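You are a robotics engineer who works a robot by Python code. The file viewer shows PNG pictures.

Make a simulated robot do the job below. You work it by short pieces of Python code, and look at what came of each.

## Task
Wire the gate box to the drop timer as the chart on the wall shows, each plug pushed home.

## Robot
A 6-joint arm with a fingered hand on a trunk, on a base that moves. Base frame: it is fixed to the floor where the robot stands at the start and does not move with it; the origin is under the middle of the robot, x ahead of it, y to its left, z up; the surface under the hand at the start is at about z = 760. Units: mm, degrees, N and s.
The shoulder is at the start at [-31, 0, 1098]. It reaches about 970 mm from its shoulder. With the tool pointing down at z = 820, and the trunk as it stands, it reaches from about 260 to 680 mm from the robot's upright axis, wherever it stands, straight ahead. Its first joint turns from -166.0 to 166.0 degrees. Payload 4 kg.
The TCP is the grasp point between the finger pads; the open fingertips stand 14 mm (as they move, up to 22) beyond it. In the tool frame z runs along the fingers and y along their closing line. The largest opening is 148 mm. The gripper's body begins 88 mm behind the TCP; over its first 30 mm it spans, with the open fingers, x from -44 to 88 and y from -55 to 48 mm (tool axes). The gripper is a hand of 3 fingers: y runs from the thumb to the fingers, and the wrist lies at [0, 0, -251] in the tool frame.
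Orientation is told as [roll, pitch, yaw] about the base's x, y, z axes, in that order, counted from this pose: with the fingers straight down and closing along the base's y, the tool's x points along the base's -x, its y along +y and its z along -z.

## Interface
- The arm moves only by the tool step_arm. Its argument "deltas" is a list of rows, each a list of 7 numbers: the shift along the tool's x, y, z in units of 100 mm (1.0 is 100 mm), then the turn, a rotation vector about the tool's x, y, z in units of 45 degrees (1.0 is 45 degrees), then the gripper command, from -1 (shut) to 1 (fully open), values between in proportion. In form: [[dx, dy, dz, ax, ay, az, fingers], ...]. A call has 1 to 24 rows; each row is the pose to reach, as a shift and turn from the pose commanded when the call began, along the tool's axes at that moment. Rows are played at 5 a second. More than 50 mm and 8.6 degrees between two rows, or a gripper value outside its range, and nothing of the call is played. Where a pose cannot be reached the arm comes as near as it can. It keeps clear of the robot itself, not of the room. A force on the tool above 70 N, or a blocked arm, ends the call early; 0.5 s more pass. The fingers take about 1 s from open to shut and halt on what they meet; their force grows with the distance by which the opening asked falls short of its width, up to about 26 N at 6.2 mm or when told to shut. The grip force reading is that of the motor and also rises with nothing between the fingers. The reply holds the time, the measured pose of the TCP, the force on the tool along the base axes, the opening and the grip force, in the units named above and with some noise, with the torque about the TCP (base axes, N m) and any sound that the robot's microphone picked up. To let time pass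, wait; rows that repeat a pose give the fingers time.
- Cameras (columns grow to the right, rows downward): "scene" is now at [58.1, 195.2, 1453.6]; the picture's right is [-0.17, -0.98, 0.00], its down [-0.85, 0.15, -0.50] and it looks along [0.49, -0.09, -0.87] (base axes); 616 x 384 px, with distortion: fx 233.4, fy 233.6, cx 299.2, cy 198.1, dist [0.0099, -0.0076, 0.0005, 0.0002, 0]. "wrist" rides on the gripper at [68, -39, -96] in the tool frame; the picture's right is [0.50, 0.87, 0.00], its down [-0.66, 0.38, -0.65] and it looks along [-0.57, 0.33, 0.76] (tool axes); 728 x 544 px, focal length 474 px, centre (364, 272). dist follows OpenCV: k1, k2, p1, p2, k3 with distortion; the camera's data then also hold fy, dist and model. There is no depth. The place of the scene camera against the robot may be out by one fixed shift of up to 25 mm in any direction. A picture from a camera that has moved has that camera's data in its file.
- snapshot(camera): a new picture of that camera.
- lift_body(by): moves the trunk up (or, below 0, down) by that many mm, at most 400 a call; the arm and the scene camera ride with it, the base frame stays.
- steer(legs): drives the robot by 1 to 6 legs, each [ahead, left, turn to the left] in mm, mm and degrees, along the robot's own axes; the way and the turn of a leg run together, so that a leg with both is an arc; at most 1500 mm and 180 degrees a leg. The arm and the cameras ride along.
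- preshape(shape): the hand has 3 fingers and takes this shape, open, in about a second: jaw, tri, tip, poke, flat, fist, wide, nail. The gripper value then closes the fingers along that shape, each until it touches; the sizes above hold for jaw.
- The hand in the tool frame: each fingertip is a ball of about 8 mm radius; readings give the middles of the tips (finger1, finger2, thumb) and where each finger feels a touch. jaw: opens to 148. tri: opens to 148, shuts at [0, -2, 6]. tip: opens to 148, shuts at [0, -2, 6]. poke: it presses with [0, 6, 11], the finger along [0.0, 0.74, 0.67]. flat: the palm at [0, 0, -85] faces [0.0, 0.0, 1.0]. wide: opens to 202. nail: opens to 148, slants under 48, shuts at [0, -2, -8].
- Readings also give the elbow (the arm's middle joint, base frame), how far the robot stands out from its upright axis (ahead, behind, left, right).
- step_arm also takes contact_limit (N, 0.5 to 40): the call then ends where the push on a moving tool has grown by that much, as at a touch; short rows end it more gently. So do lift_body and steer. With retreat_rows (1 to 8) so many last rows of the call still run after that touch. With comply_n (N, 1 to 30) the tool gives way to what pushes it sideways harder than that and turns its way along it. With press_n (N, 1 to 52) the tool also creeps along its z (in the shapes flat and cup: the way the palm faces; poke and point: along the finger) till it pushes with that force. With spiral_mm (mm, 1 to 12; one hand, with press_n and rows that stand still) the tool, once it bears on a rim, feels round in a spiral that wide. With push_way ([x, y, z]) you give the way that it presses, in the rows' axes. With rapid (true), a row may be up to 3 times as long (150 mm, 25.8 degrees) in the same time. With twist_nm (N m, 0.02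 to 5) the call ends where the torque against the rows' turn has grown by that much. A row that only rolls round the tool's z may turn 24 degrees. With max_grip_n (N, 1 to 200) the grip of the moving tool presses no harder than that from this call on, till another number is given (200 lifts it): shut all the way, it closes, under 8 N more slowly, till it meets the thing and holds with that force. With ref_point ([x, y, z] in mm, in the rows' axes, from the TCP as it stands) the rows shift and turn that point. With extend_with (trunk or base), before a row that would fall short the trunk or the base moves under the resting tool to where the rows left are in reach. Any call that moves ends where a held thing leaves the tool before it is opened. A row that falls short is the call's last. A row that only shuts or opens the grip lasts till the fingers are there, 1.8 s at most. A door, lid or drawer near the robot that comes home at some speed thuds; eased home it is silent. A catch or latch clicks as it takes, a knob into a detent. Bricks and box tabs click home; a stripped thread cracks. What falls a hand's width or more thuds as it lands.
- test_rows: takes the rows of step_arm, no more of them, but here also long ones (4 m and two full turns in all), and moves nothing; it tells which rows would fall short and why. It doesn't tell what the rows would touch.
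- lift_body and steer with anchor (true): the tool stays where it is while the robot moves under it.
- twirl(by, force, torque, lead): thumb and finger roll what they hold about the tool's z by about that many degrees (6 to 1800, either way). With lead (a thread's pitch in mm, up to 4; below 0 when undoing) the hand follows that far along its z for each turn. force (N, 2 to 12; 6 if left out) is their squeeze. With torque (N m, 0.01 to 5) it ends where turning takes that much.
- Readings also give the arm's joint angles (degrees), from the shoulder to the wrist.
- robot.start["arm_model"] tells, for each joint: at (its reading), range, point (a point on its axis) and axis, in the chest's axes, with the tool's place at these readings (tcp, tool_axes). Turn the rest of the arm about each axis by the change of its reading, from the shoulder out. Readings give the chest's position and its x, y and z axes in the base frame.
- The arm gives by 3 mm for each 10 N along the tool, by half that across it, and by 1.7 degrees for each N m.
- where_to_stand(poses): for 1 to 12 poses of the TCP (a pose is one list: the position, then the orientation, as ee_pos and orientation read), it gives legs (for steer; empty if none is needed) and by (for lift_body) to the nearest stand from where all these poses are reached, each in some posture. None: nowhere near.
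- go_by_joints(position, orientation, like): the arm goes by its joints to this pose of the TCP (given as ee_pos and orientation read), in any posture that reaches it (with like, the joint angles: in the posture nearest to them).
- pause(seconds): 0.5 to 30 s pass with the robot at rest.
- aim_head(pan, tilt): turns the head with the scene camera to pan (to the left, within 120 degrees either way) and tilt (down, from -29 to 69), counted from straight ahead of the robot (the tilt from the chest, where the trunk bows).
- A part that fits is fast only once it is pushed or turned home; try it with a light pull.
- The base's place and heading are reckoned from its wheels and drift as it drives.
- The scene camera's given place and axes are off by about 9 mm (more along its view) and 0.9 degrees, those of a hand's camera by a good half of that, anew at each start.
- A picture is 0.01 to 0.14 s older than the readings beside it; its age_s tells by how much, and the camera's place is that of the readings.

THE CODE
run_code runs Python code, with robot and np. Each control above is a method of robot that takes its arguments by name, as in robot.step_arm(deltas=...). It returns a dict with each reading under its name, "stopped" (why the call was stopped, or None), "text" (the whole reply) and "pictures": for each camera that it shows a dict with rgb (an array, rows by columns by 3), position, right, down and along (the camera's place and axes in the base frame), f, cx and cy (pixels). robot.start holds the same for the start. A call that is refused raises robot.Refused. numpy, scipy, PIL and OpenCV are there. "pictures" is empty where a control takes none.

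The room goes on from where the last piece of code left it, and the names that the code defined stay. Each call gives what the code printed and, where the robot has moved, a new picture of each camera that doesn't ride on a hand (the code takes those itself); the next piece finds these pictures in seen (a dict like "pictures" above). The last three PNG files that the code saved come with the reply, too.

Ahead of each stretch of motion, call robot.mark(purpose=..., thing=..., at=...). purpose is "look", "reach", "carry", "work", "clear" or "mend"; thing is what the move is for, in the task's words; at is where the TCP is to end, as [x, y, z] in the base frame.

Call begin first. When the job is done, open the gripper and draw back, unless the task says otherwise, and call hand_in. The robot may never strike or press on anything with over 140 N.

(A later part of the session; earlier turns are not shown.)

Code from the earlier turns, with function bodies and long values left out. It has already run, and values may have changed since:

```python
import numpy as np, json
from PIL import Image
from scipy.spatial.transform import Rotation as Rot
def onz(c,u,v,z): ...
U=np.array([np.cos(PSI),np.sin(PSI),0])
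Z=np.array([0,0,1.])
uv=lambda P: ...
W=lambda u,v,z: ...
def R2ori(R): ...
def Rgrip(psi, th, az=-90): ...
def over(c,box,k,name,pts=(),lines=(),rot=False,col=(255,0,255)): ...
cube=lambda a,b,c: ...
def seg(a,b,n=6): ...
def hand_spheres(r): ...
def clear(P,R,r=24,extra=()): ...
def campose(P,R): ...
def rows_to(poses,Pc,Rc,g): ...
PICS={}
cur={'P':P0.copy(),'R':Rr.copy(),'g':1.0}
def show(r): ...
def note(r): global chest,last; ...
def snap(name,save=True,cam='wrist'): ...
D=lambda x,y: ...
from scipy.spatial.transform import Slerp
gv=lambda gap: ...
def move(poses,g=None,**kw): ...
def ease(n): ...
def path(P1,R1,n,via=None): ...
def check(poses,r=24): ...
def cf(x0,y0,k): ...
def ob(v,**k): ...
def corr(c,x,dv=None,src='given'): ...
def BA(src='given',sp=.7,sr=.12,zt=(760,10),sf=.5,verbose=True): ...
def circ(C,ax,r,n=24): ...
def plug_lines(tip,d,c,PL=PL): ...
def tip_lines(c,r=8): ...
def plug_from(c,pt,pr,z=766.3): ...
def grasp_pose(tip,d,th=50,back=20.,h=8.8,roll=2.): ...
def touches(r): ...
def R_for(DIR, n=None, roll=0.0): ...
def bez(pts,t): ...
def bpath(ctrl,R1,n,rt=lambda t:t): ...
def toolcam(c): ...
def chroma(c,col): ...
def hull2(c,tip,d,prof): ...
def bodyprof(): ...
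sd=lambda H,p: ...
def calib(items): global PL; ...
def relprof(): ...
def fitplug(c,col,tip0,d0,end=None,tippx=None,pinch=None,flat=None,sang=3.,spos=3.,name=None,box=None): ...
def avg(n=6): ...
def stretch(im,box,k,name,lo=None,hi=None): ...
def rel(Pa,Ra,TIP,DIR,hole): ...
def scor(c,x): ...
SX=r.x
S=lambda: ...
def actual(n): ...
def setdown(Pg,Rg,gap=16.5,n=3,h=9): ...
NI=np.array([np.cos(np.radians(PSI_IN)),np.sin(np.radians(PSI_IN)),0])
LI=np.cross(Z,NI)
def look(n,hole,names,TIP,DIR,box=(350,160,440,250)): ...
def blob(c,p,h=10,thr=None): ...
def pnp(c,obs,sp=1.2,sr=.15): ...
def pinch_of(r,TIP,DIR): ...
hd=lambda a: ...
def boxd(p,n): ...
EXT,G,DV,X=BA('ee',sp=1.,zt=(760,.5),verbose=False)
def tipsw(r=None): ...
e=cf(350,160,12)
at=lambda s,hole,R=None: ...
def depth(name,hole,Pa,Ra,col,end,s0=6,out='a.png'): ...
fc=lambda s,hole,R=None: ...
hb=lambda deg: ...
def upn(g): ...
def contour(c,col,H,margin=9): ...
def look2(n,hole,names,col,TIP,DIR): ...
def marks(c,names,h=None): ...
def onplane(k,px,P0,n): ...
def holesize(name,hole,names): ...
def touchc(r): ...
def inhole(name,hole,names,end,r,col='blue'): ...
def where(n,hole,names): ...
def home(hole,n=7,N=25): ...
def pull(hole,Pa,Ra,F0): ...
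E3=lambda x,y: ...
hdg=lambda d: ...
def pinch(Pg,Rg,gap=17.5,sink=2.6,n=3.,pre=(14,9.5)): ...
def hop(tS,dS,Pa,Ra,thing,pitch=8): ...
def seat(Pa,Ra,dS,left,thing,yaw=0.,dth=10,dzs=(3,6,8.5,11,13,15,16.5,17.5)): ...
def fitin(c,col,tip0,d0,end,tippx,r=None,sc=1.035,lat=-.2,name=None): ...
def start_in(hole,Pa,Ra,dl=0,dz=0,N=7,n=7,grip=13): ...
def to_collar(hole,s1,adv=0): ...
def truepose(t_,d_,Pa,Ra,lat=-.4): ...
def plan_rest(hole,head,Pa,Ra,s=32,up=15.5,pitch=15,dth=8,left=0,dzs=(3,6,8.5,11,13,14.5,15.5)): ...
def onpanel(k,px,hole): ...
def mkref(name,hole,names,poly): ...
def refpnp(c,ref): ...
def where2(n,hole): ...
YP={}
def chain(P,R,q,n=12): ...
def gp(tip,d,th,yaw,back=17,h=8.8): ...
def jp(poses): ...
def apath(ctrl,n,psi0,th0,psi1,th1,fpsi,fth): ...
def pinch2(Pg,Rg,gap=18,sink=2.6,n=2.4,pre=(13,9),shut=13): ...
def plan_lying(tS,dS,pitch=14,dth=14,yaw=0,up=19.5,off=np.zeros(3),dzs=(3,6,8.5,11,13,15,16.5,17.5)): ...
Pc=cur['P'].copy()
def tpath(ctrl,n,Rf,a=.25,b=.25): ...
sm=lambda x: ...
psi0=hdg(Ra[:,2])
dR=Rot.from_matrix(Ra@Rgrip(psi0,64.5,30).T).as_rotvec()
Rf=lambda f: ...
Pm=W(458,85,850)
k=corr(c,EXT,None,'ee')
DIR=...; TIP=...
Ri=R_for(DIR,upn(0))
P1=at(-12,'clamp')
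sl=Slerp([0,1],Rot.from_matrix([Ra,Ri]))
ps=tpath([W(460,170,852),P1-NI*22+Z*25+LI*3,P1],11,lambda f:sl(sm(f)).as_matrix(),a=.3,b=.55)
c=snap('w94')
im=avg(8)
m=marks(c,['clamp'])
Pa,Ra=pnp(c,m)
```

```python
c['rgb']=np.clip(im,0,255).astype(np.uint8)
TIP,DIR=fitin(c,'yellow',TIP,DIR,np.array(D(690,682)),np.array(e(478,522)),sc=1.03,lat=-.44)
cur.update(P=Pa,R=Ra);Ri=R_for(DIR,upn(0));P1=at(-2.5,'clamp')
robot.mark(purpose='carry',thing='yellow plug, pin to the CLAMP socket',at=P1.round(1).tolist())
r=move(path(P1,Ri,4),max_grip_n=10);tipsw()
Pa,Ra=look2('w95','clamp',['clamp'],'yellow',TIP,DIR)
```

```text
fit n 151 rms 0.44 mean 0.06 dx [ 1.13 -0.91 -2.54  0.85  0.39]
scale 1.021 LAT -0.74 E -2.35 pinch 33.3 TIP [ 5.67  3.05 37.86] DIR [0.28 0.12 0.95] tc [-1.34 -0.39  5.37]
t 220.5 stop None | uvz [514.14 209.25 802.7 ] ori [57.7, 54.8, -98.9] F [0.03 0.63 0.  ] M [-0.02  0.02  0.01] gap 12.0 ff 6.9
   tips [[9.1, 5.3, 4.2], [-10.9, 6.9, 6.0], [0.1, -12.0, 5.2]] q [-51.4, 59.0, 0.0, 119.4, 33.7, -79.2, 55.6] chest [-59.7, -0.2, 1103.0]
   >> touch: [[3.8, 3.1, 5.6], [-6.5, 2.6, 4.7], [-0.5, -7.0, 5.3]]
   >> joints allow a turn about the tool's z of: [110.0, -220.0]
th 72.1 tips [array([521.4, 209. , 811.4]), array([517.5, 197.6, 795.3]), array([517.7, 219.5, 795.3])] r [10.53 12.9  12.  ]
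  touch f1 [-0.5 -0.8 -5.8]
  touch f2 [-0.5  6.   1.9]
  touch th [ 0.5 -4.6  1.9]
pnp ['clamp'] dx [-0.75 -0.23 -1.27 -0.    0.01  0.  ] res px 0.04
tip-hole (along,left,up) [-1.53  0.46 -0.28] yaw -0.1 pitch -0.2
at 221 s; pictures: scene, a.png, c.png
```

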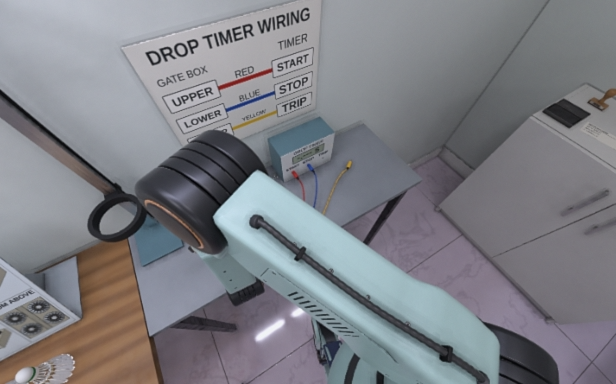

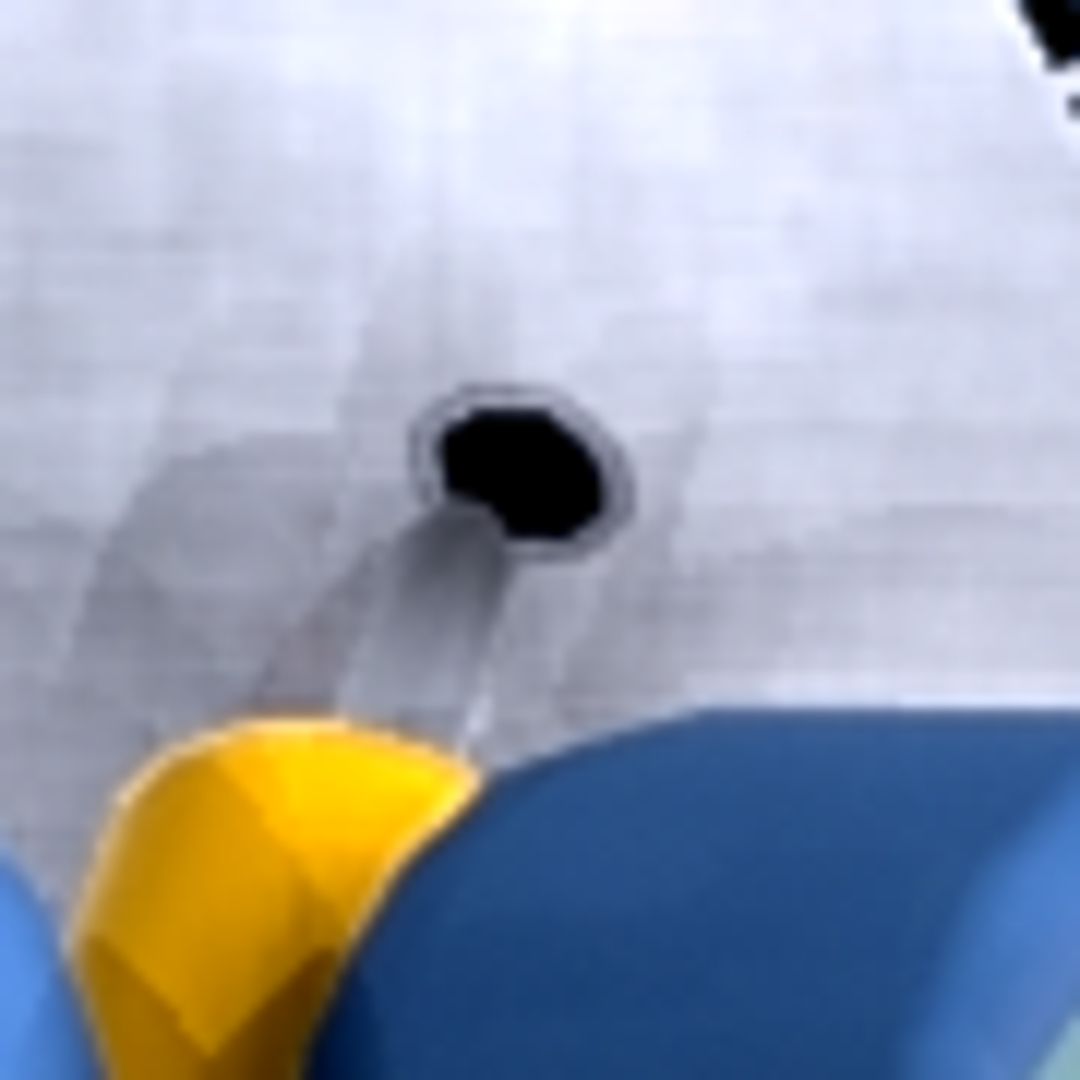

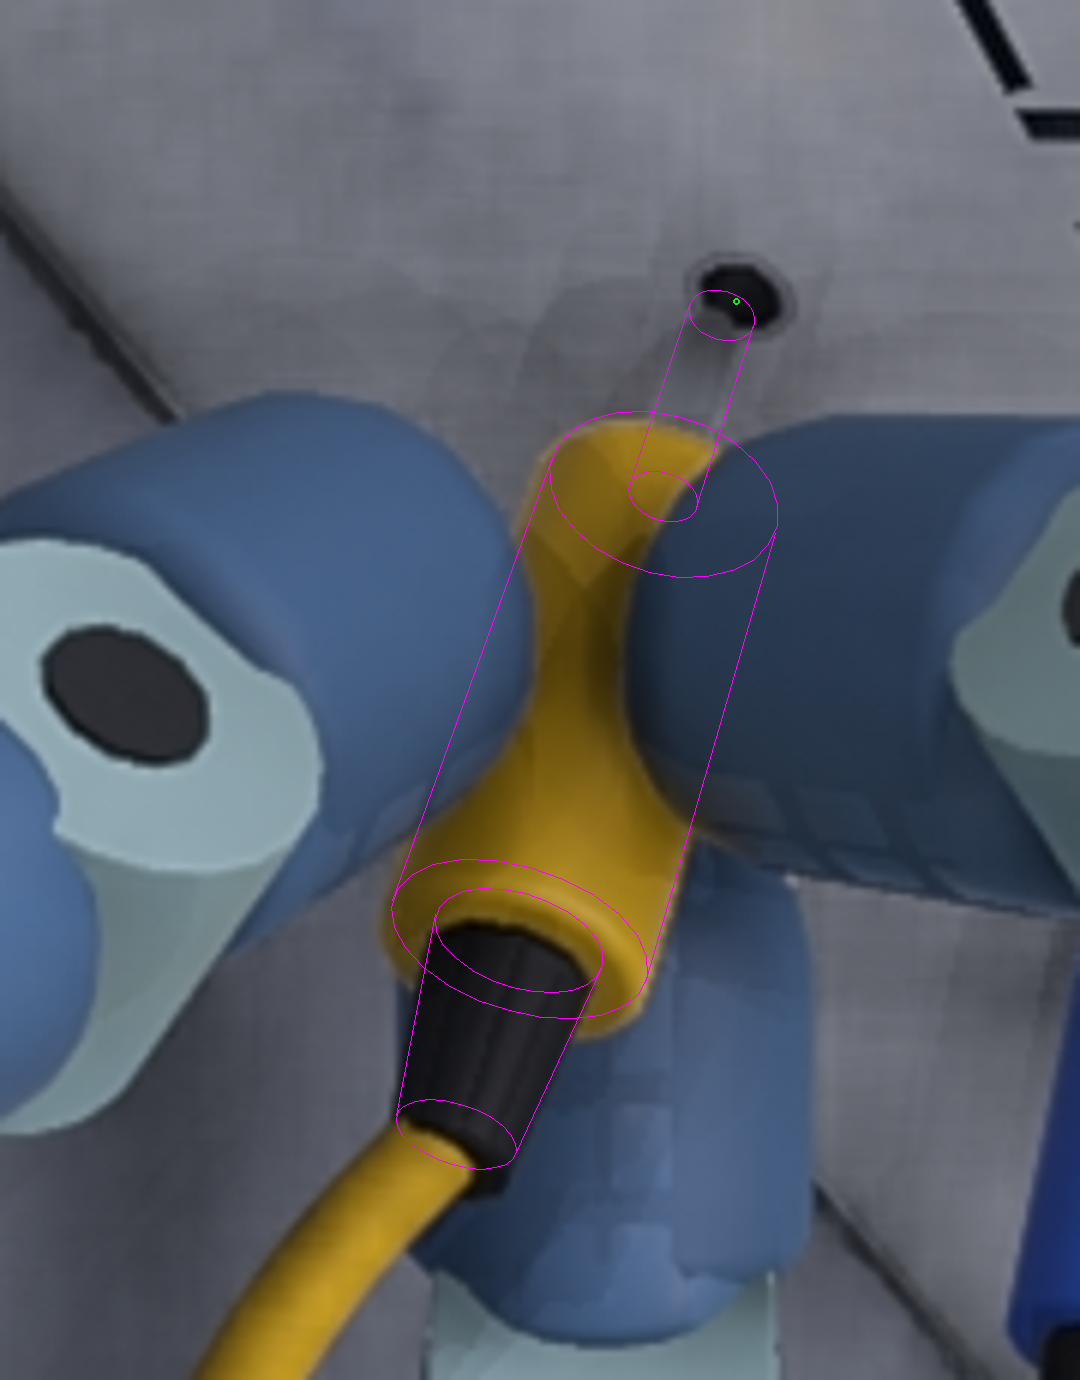

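```python
REF=mkref('w94','clamp',['clamp'],[(420,70),(520,70),(560,160),(610,160),(625,240),(540,240),(470,218),(425,130)])
print(len(REF['f']));Pa,Ra=refpnp(PICS['w95'],REF);rel(Pa,Ra,TIP,DIR,'clamp')
r=start_in('clamp',Pa,Ra,-.1,1.1,n=8)
_=look2('w96','clamp',[],'yellow',TIP,DIR);Pa,Ra=refpnp(PICS['w96'],REF);rel(Pa,Ra,TIP,DIR,'clamp')
```

```text
pnp ['clamp'] dx [-0.94  0.36 -2.09 -0.01  0.03  0.01] res px 0.08
28
ref n 11 shift [ 5.15 -4.11]
pnp ['f0', 'f1', 'f2', 'f3', 'f4', 'f5'] dx [-0.5  -0.55 -1.64  0.03  0.01 -0.01] res px 0.15
tip-hole (along,left,up) [-1.41  0.07 -0.63] yaw -0.1 pitch -0.2
t 222.6 stop None | uvz [522.8  206.99 803.8 ] ori [57.6, 54.9, -98.8] F [-3.32  0.85  1.1 ] M [-0.01 -0.04  0.05] gap 13.4 ff 12.0
   tips [[8.4, 4.6, 3.8], [-11.1, 6.3, 4.8], [-0.3, -11.2, 3.8]] q [-50.7, 58.8, 0.0, 118.4, 33.1, -78.1, 54.9] chest [-60.0, -0.3, 1102.9]
   >> mean force: [-2.82, -0.81, 0.52]
   >> touch: [[4.1, 2.8, 4.3], [-7.3, 2.7, 3.9], [-1.5, -7.4, 4.6]]
   >> joints allow a turn about the tool's z of: [110.0, -220.0]
th 72.1 tips [array([529.4, 207.1, 811.7]), array([525. , 195.8, 796.3]), array([525. , 216.4, 796.9])] r [ 9.58 12.76 11.2 ]
  touch f1 [-1.  -0.6 -4.5]
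  touch f2 [-0.2  5.   1.6]
  touch th [ 0.9 -3.9  0.6]
F along -3.318256784662423
pnp: no marks
tip-hole (along,left,up) [ 7.93 -1.7   2.1 ] yaw 0.1 pitch -0.2
ref n 8 shift [7.96 0.63]
pnp ['f0', 'f1', 'f2', 'f3', 'f4', 'f5'] dx [-1.11  0.99 -1.6   0.02 -0.   -0.02] res px 0.2
tip-hole (along,left,up) [ 7.25 -0.39  0.5 ] yaw 0.0 pitch -0.2
at 223 s; pictures: scene, a.png, c.png
```

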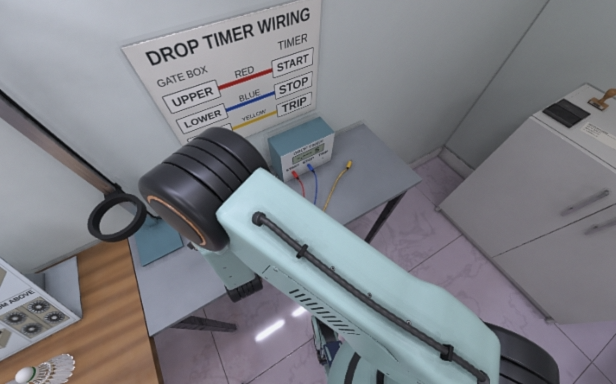

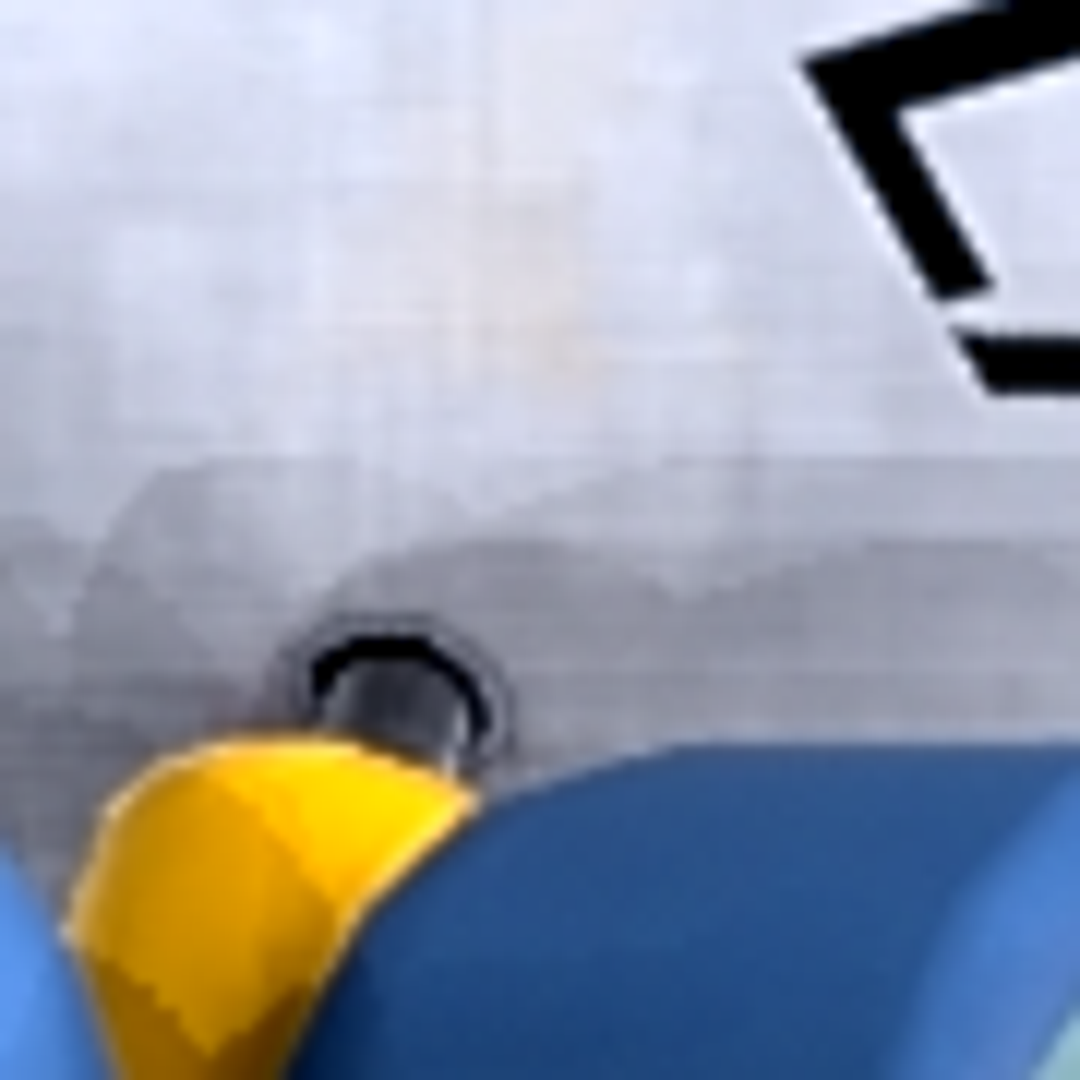

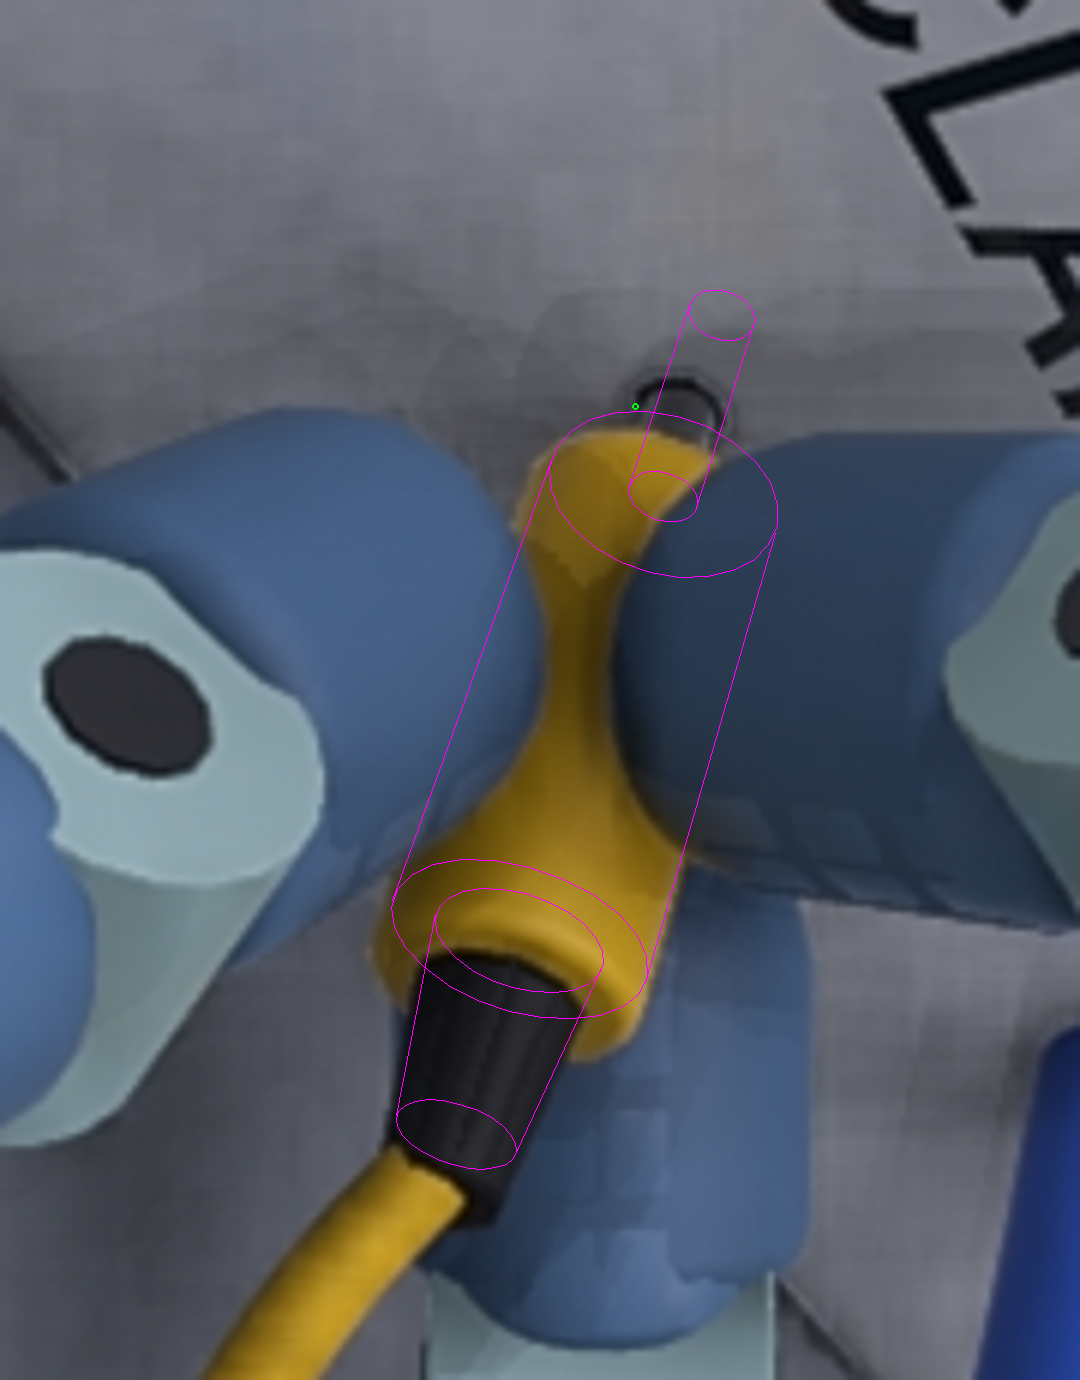

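```python
cur.update(P=Pa+NI*1.5,R=Ra)
r=to_collar('clamp',-43,adv=2)
Pa,Ra=where2('w97','clamp')
```

```text
t 223.4 stop None | uvz [525.07 208.16 804.7 ] ori [57.7, 55.0, -99.0] F [-4.3   0.79  0.2 ] M [-0.02  0.02 -0.02] gap 13.4 ff 13.3
   tips [[8.3, 5.7, 2.4], [-11.1, 6.3, 4.8], [-0.3, -11.2, 3.8]] q [-50.7, 58.7, 0.0, 118.2, 33.1, -77.8, 54.7] chest [-60.2, -0.4, 1102.9]
   >> touch: [[5.1, 3.0, 4.8], [-7.4, 3.0, 4.1], [-2.1, -6.9, 4.2]]
   >> joints allow a turn about the tool's z of: [110.0, -220.0]
F along -4.30178155430206
t 226.0 stop None | uvz [504.3  207.35 800.3 ] ori [69.5, 58.1, -86.7] F [-1.33 -0.67  1.5 ] M [ 0.02 -0.09 -0.01] gap 9.5 ff 9.1
   tips [[8.0, 4.8, 4.0], [-6.8, 5.3, 3.6], [0.2, -11.2, 5.3]] q [-50.6, 64.1, 0.0, 119.4, 30.0, -90.7, 58.4] chest [-60.0, -0.4, 1102.9]
   >> mean force: [-1.84, -1.11, 1.91]
   >> touch: [[6.0, 2.0, 12.0], [-2.7, -0.5, 5.2], [-1.2, -4.5, 5.2]]
   >> joints allow a turn about the tool's z of: [110.0, -230.0]
th 79.3 tips [array([510. , 207.2, 808.7]), array([507.2, 199.3, 796.5]), array([508.5, 217.1, 793.9])] r [ 9.33  8.62 11.2 ]
  touch f1 [ 7.3  1.4 -4.6]
  touch f2 [1.7 7.1 0.3]
  touch th [ 0.3 -6.5  2.1]
F along -1.3272012276455594
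ref n 18 shift [ 1.16 -4.66]
pnp ['f0', 'f1', 'f2', 'f3', 'f4', 'f5'] dx [-0.93 -1.02 -0.62  0.05  0.01 -0.03] res px 0.13
finger centre -45.3 0.5 0.4
at 226 s; pictures: scene, w97.png
```

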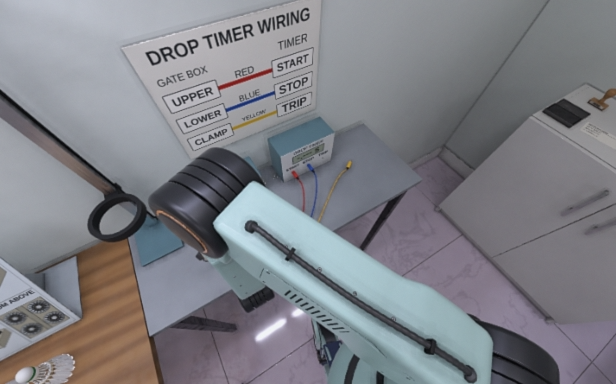

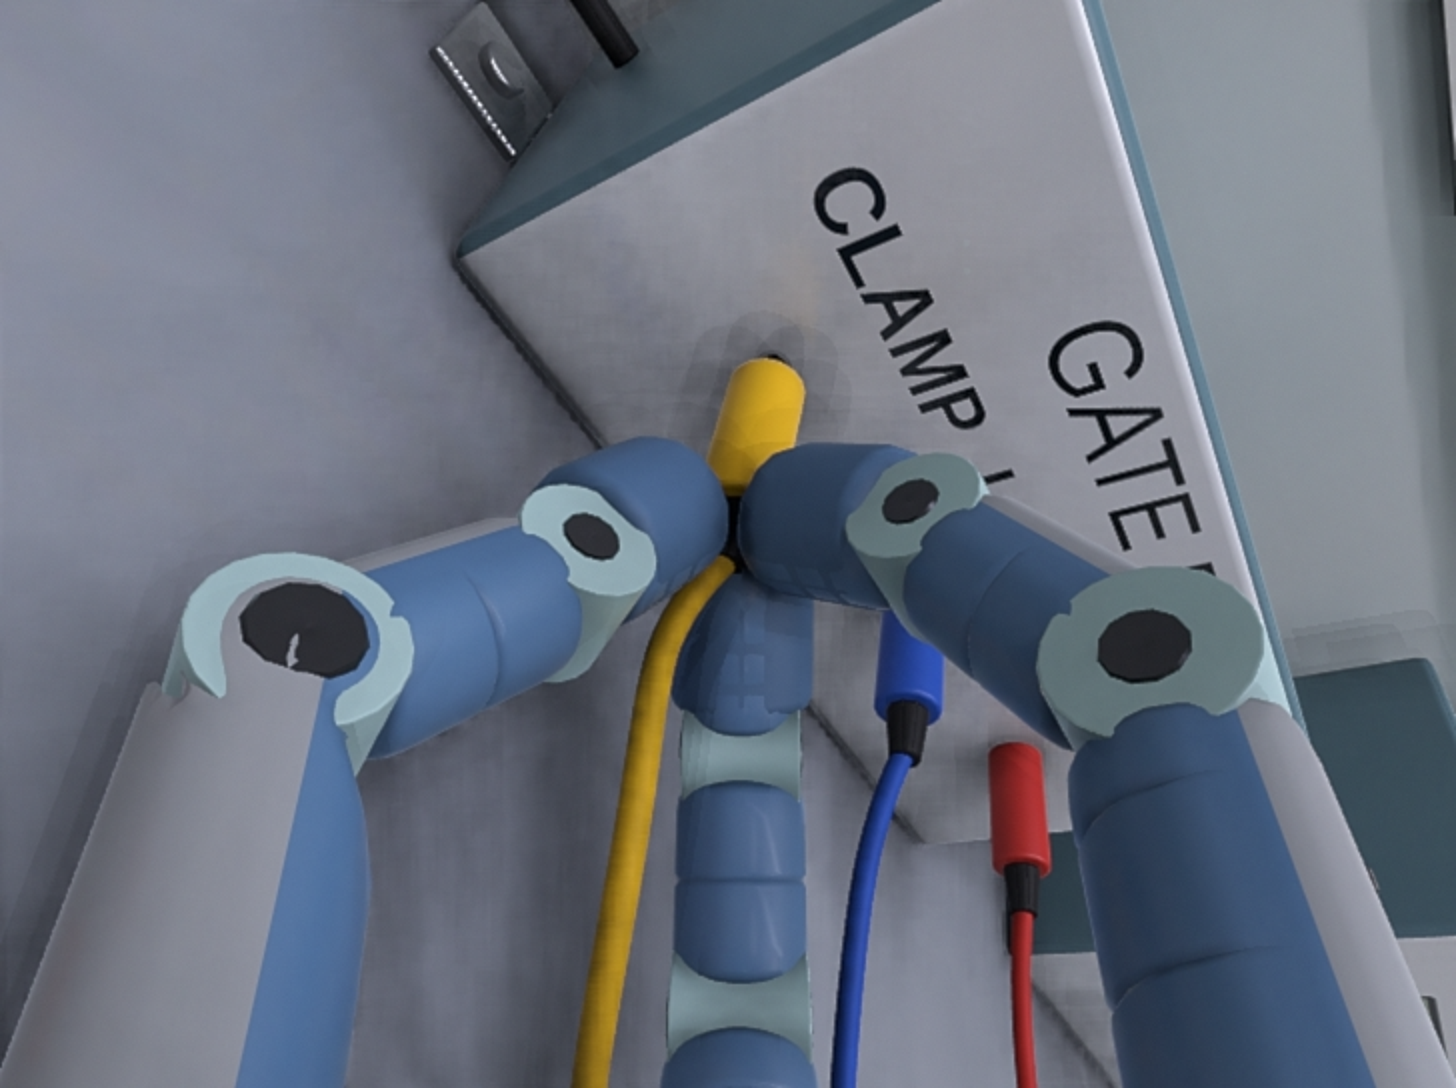

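```python
r=home('clamp')
Pa,Ra=where2('w98','clamp');F0=float(np.array(r['contact_force'])@NI)
```

```text
t 227.6 stop None | uvz [513.66 207.18 803.4 ] ori [69.8, 58.0, -86.3] F [-23.87   0.59   7.3 ] M [-0.01 -0.19  0.03] gap 10.5 ff 10.9
   tips [[7.1, 4.7, 3.7], [-7.1, 4.6, 3.6], [-0.2, -11.2, 4.1]] q [-49.8, 63.8, 0.0, 118.3, 29.0, -89.4, 57.5] chest [-62.7, -0.2, 1101.6]
   >> mean force: [-15.03, -5.46, 4.45]
   >> touch: [[4.9, 0.7, 10.9], [-2.4, -0.2, 4.0], [-1.3, -6.3, 5.0]]
   >> joints allow a turn about the tool's z of: [110.0, -230.0]
   >> heard: snap
th 79.5 tips [array([518.9, 206.7, 811.1]), array([516.5, 199.6, 799. ]), array([516.6, 216.7, 796.9])] r [ 8.51  8.46 11.2 ]
  touch f1 [ 6.4  2.3 -5.2]
  touch f2 [0.7 6.5 1.5]
  touch th [ 1.2 -4.8  1.3]
F along -23.87301301983376 | heard snap
ref n 10 shift [ 5.31 -7.35]
pnp ['f0', 'f1', 'f2', 'f3', 'f4', 'f5'] dx [-1.67 -1.19 -1.77  0.03  0.01 -0.02] res px 0.16
finger centre -36.7 0.4 2.3
at 228 s; pictures: scene, w98.png
```

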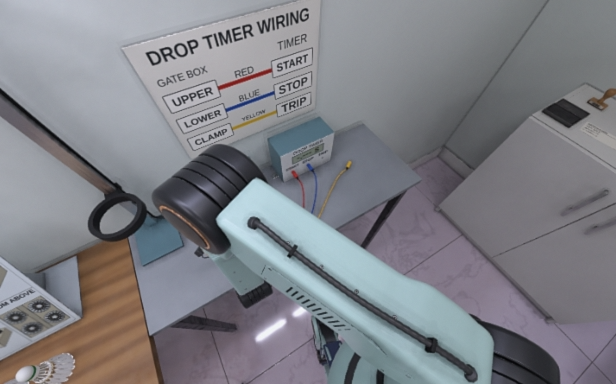

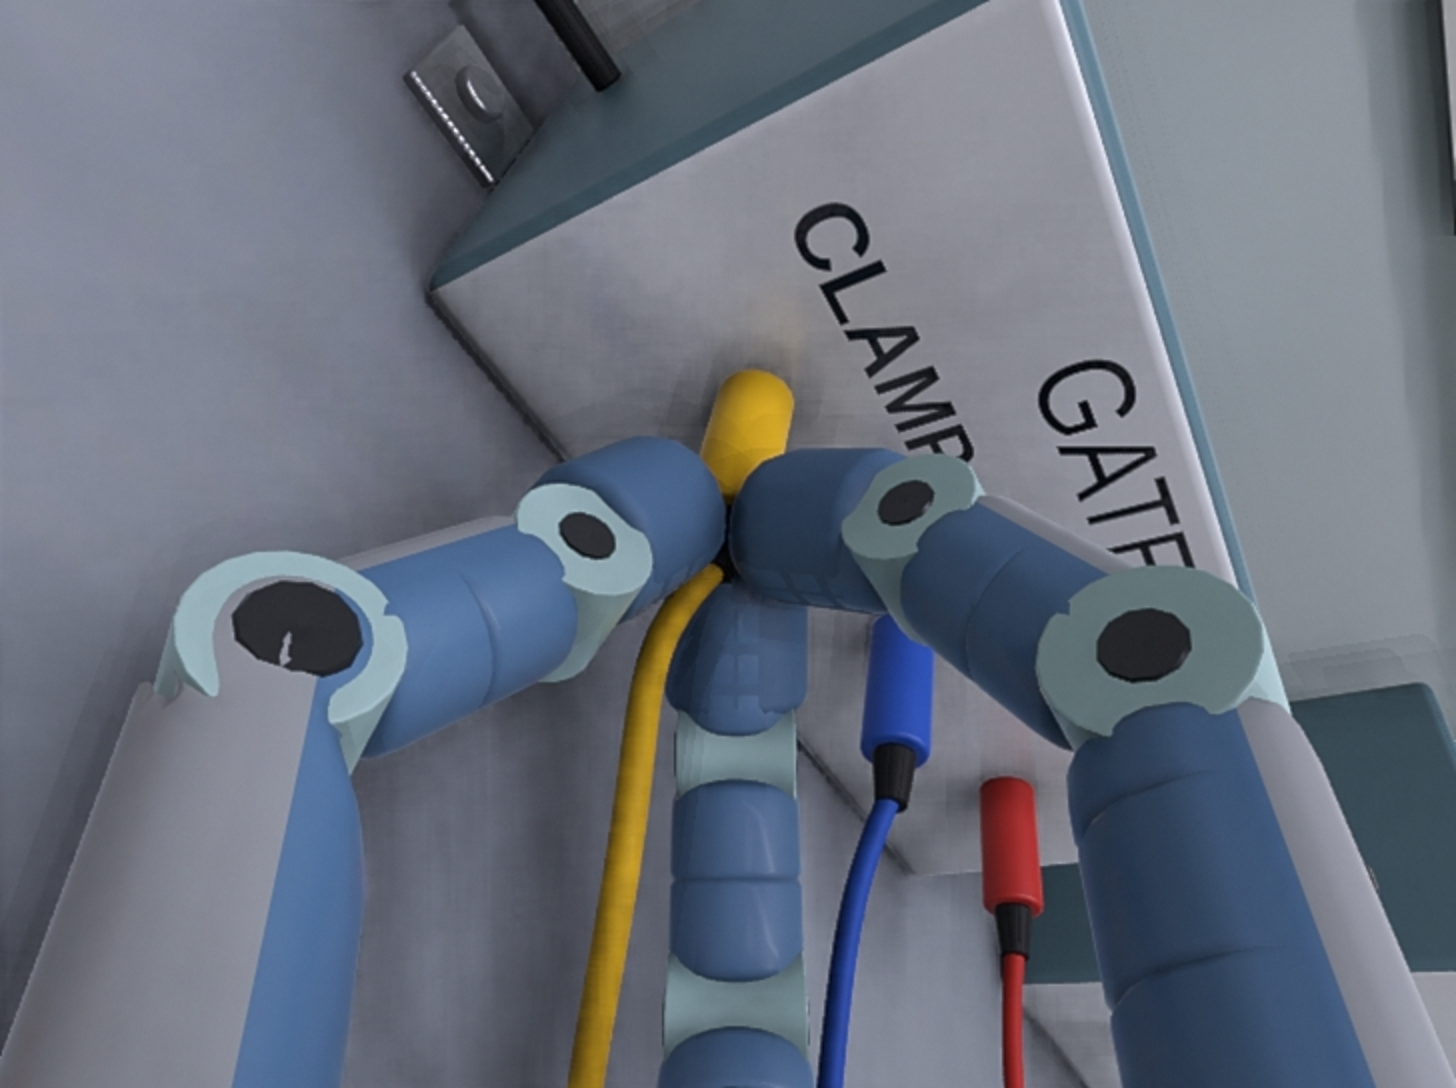

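```python
r=pull('clamp',Pa,Ra,F0*.92)
Pa,Ra=where2('w99','clamp')
cs=snap('s99',cam='scene',save=False)
ims=np.mean([robot.snapshot(camera='scene')['pictures']['scene']['rgb'].astype(float) for _ in range(8)],0)
Image.fromarray(np.clip(ims,0,255).astype(np.uint8)).crop((280,145,370,230)).resize((1260,1190),Image.BICUBIC).save('a.png')
```

```text
t 228.9 stop None | uvz [511.41 206.33 802.9 ] ori [69.8, 58.3, -86.6] F [3.57 0.66 1.2 ] M [-0.01 -0.08 -0.02] gap 8.4 ff 11.4
   tips [[7.2, 4.1, 4.3], [-7.1, 4.6, 3.6], [-0.5, -11.2, 5.2]] q [-50.2, 63.8, 0.0, 118.8, 29.6, -90.1, 58.0] chest [-59.8, 0.0, 1104.2]
   >> touch: [[5.1, 2.1, 12.1], [-3.3, 0.8, 4.9], [-0.8, -5.5, 5.3]]
   >> joints allow a turn about the tool's z of: [110.0, -230.0]
F along 3.5744186087275684
ref n 11 shift [ 6.95 -5.45]
pnp ['f0', 'f1', 'f2', 'f3', 'f4', 'f5'] dx [-1.84 -0.47 -2.    0.    0.   -0.01] res px 0.07
finger centre -38.8 0.3 1.6
at 229 s; pictures: scene, w99.png, a.png
```

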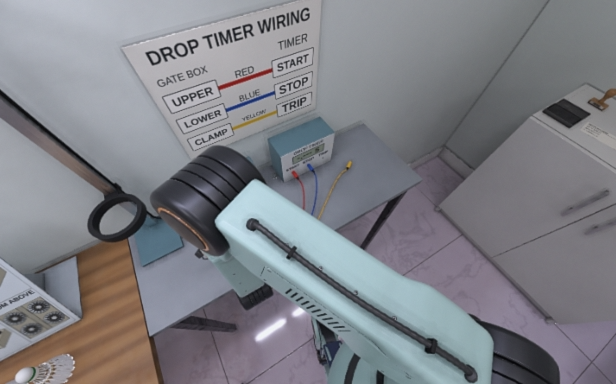

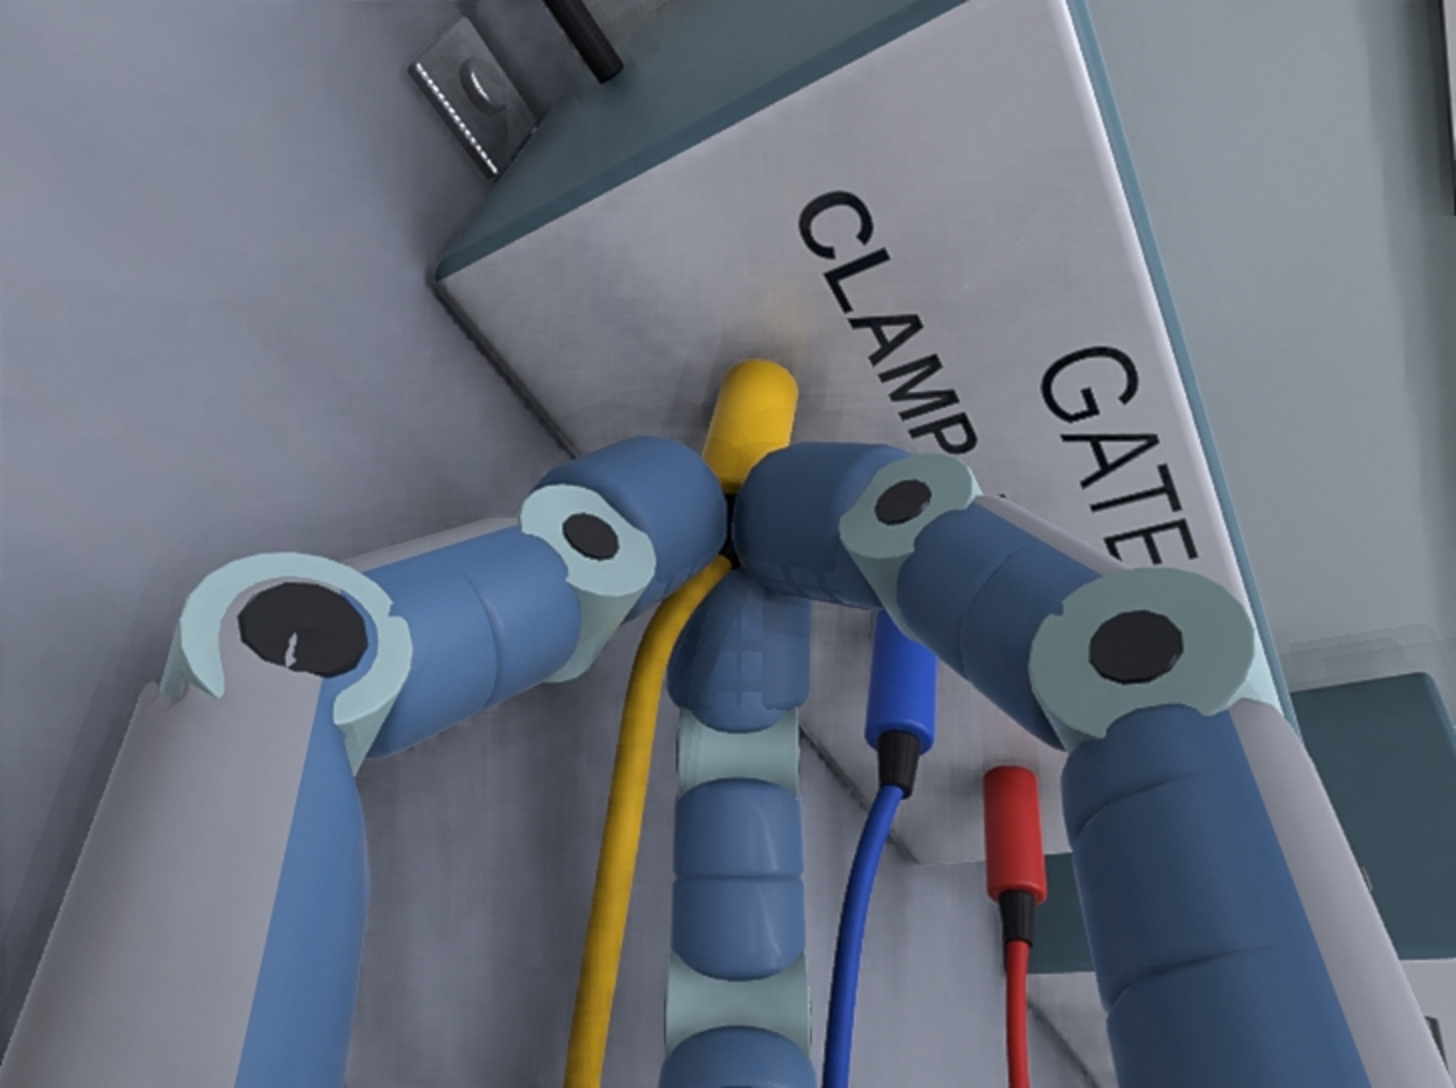

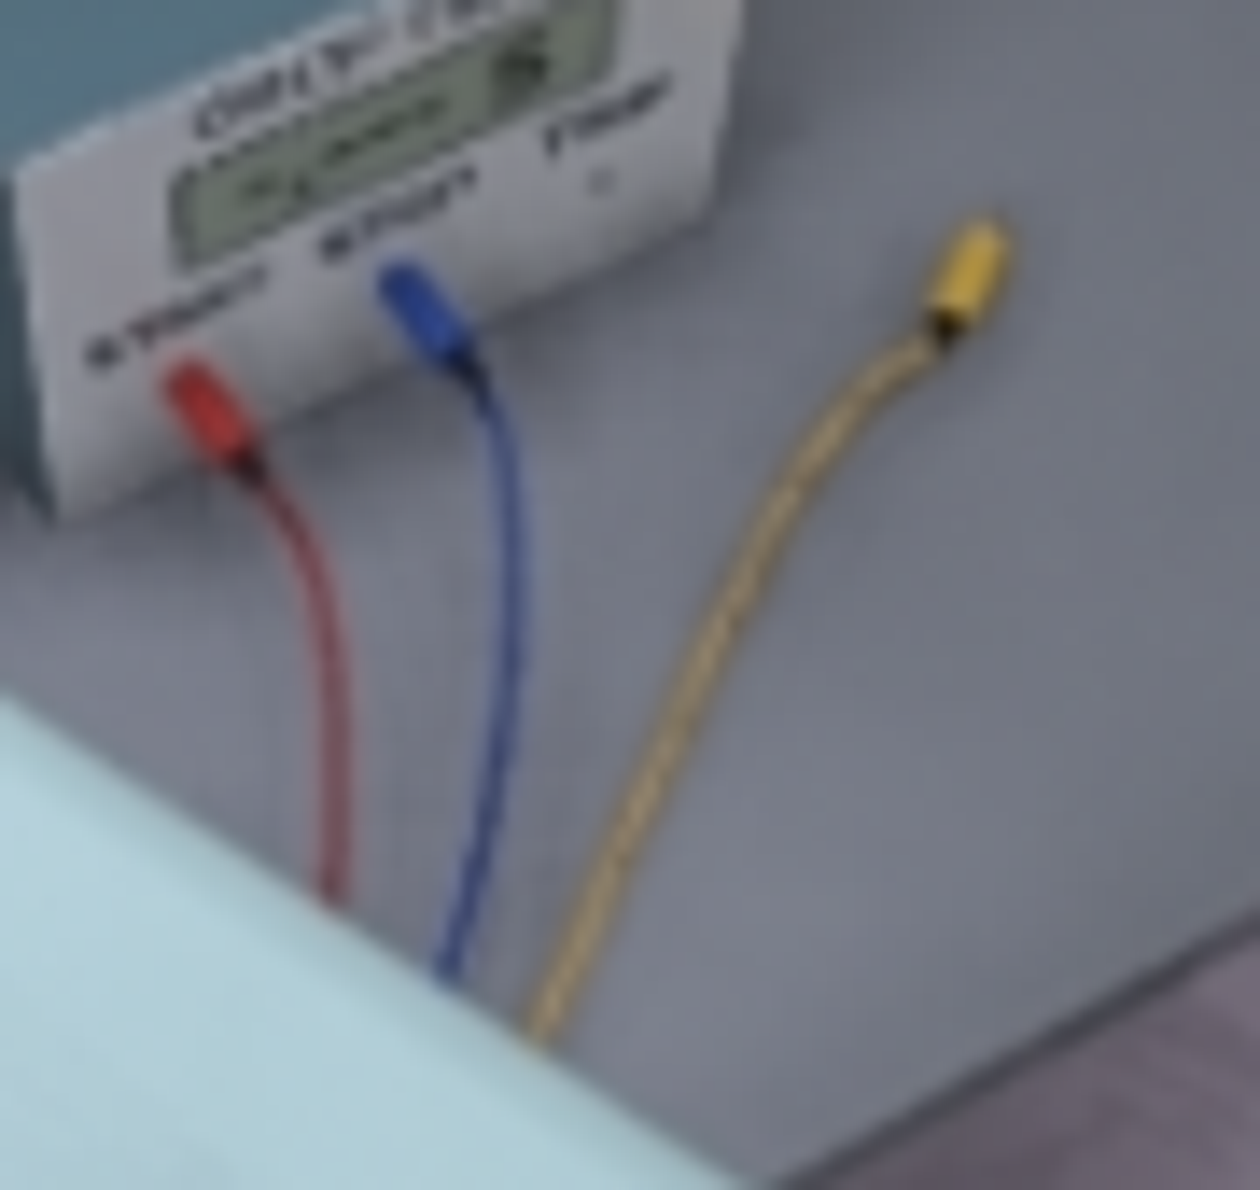

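```python
ks=scor(PICS['s99'],SX);g=cf(280,145,14)
A=onz(ks,*g(992,226),767);B=onz(ks,*g(953,308),767);C=onz(ks,*g(943,329),766);d=A-C;d[2]=0;d/=np.linalg.norm(d)
ctr=(A+B)/2+W(-1,3,0);print(uv(ctr),hdg(d));YP['y2']=(ctr+d*27,d)
print('cord',[uv(onz(ks,*g(*p),762))[:2].round().tolist() for p in[(880,375),(800,480),(700,690),(620,860),(540,1040)]])
print('blue',[uv(onz(ks,*g(*p),z))[:2].round().tolist() for p,z in[((465,368),796),((510,500),788),((510,700),775),((480,860),766),((445,970),762)]])
for th,yaw in((46,0),(46,5),(50,0)):
    Pg,Rg=gp(*YP['y2'],th,yaw);print(th,yaw,uv(Pg),clear(Pg,Rg,18),jp([(Pg,Rg)]).round())
```

```text
[ 497.03 -262.73  767.  ] -35.5
cord [[485.0, -228.0], [468.0, -191.0], [430.0, -135.0], [401.0, -92.0], [372.0, -51.0]]
blue [[520.0, -123.0], [486.0, -114.0], [445.0, -89.0], [416.0, -63.0], [398.0, -42.0]]
46 0 [ 495.17 -261.72  778.9 ] {'gate': 181, 'timer': 4, 'wall': 96, 'ring': 396, 'post': 481, 'table': 0} [[ -5.  46.   0. 112.  51. -38.  46.]]
46 5 [ 495.32 -261.72  778.9 ] {'gate': 195, 'timer': 11, 'wall': 103, 'ring': 407, 'post': 494, 'table': 0} [[ -3.  46.   0. 114.  42. -37.  49.]]
50 0 [ 494.78 -261.13  778.97] {'gate': 174, 'timer': 8, 'wall': 100, 'ring': 387, 'post': 474, 'table': 0} [[ -6.  48.   0. 113.  48. -43.  49.]]
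at 229 s; pictures: none, as the robot has not moved
```

```python
cur.update(P=Pa-NI*2,R=Ra);Pc=cur['P'].copy()
Pg,Rg=gp(*YP['y2'],50,7);P1=Pg+Z*20;psi1=hdg(Rg[:,2])
dR=Rot.from_matrix(Ra@Rgrip(22.95,79,30).T).as_rotvec()
Rf=lambda f:Rot.from_rotvec(dR*(1-sm(f*2))).as_matrix()@Rgrip(22.95+(psi1-22.95)*sm((f-.12)/.86),79+(50-79)*sm((f-.05)/.75),30)
ps=[(Pc-NI*.5,Ra)]+tpath([Pc-NI*12+Z*115,W(470,140,875),W(450,-100,850),W(470,-262,860),P1+Z*15-U*3,P1],20,Rf,a=.3,b=.4)
check(ps,22);Q=jp(ps)
for (P,R),q in zip(ps,Q): cl=clear(P,R,22);print(uv(P).round(),q.round(),cl['timer'],cl['gate'],cl['table'])
gs=[gv(26)]*8+[gv(20)]*13
if min(clear(P,R,22)['timer'] for P,R in ps)>=11 and Q[:,3].max()<145:
    robot.mark(purpose='reach',thing='last yellow plug',at=P1.round(1).tolist())
    r=move(ps,g=gs);tipsw();c=snap('w100');cs=snap('s100',cam='scene')
```

```text
clear {'gate': 27, 'timer': 18, 'wall': 110, 'ring': 87, 'post': 179, 'table': 9} step [41.   7.9] q min [-51.02  33.77   0.   117.26  23.09 -90.79  51.15] max [ -3.31  64.33   0.   140.86  40.39 -42.    59.43]
[507. 207. 801.] [-51.  64.   0. 119.  30. -91.  58.] 198 28 9
[507. 207. 805.] [-51.  64.   0. 120.  30. -91.  58.] 198 27 13
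[506. 206. 816.] [-51.  62.   0. 121.  30. -90.  58.] 198 29 24
[503. 203. 833.] [-51.  59.   0. 123.  30. -90.  58.] 196 32 41
[497. 192. 853.] [-50.  55.   0. 127.  29. -90.  58.] 188 40 62
[490. 165. 867.] [-47.  52.   0. 132.  27. -90.  59.] 168 51 79
[483. 128. 872.] [-43.  49.   0. 137.  24. -88.  59.] 138 58 88
[478.  88. 872.] [-39.  45.   0. 139.  23. -84.  59.] 108 63 89
[474.  47. 870.] [-35.  42.   0. 141.  24. -78.  59.] 84 64 87
[471.   6. 867.] [-31.  39.   0. 141.  26. -71.  59.] 61 70 84
[470. -35. 863.] [-27.  36.   0. 140.  29. -63.  58.] 57 89 80
[469. -75. 858.] [-23.  34.   0. 137.  33. -56.  56.] 57 111 76
[ 470. -116.  853.] [-19.  34.   0. 134.  37. -50.  54.] 57 129 71
[ 472. -154.  848.] [-14.  34.   0. 131.  39. -47.  53.] 56 144 66
[ 474. -187.  842.] [-11.  36.   0. 128.  40. -45.  52.] 54 163 60
[ 478. -215.  835.] [ -8.  37.   0. 125.  40. -44.  51.] 49 181 53
[ 482. -236.  828.] [ -6.  39.   0. 123.  40. -43.  51.] 40 196 46
[ 487. -252.  819.] [ -4.  41.   0. 120.  39. -42.  51.] 31 207 37
[ 491. -259.  809.] [ -3.  42.   0. 119.  38. -42.  51.] 23 209 27
[ 494. -261.  802.] [ -3.  44.   0. 118.  38. -42.  52.] 19 205 20
[ 495. -261.  799.] [ -3.  44.   0. 117.  37. -42.  52.] 18 203 17
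t 235.0 stop None | uvz [ 497.34 -261.18  796.5 ] ori [30.6, 41.1, -166.4] F [-0.3   0.33  0.7 ] M [ 0.   -0.02  0.  ] gap 19.3 ff 0.0
   tips [[15.3, 9.3, 6.2], [-14.1, 9.5, 5.9], [-0.6, -18.2, 6.0]] q [-3.3, 44.2, 0.0, 116.6, 37.9, -41.4, 50.9] chest [-60.0, -0.1, 1104.2]
   >> joints allow a turn about the tool's z of: [120.0, -220.0]
th 49.6 tips [array([ 507.7, -273.8,  806.1]), array([ 485.5, -270.9,  787. ]), array([ 507.9, -249.8,  785.2])] r [17.9  17.   18.21]
at 235 s; pictures: scene, w100.png, s100.png
```

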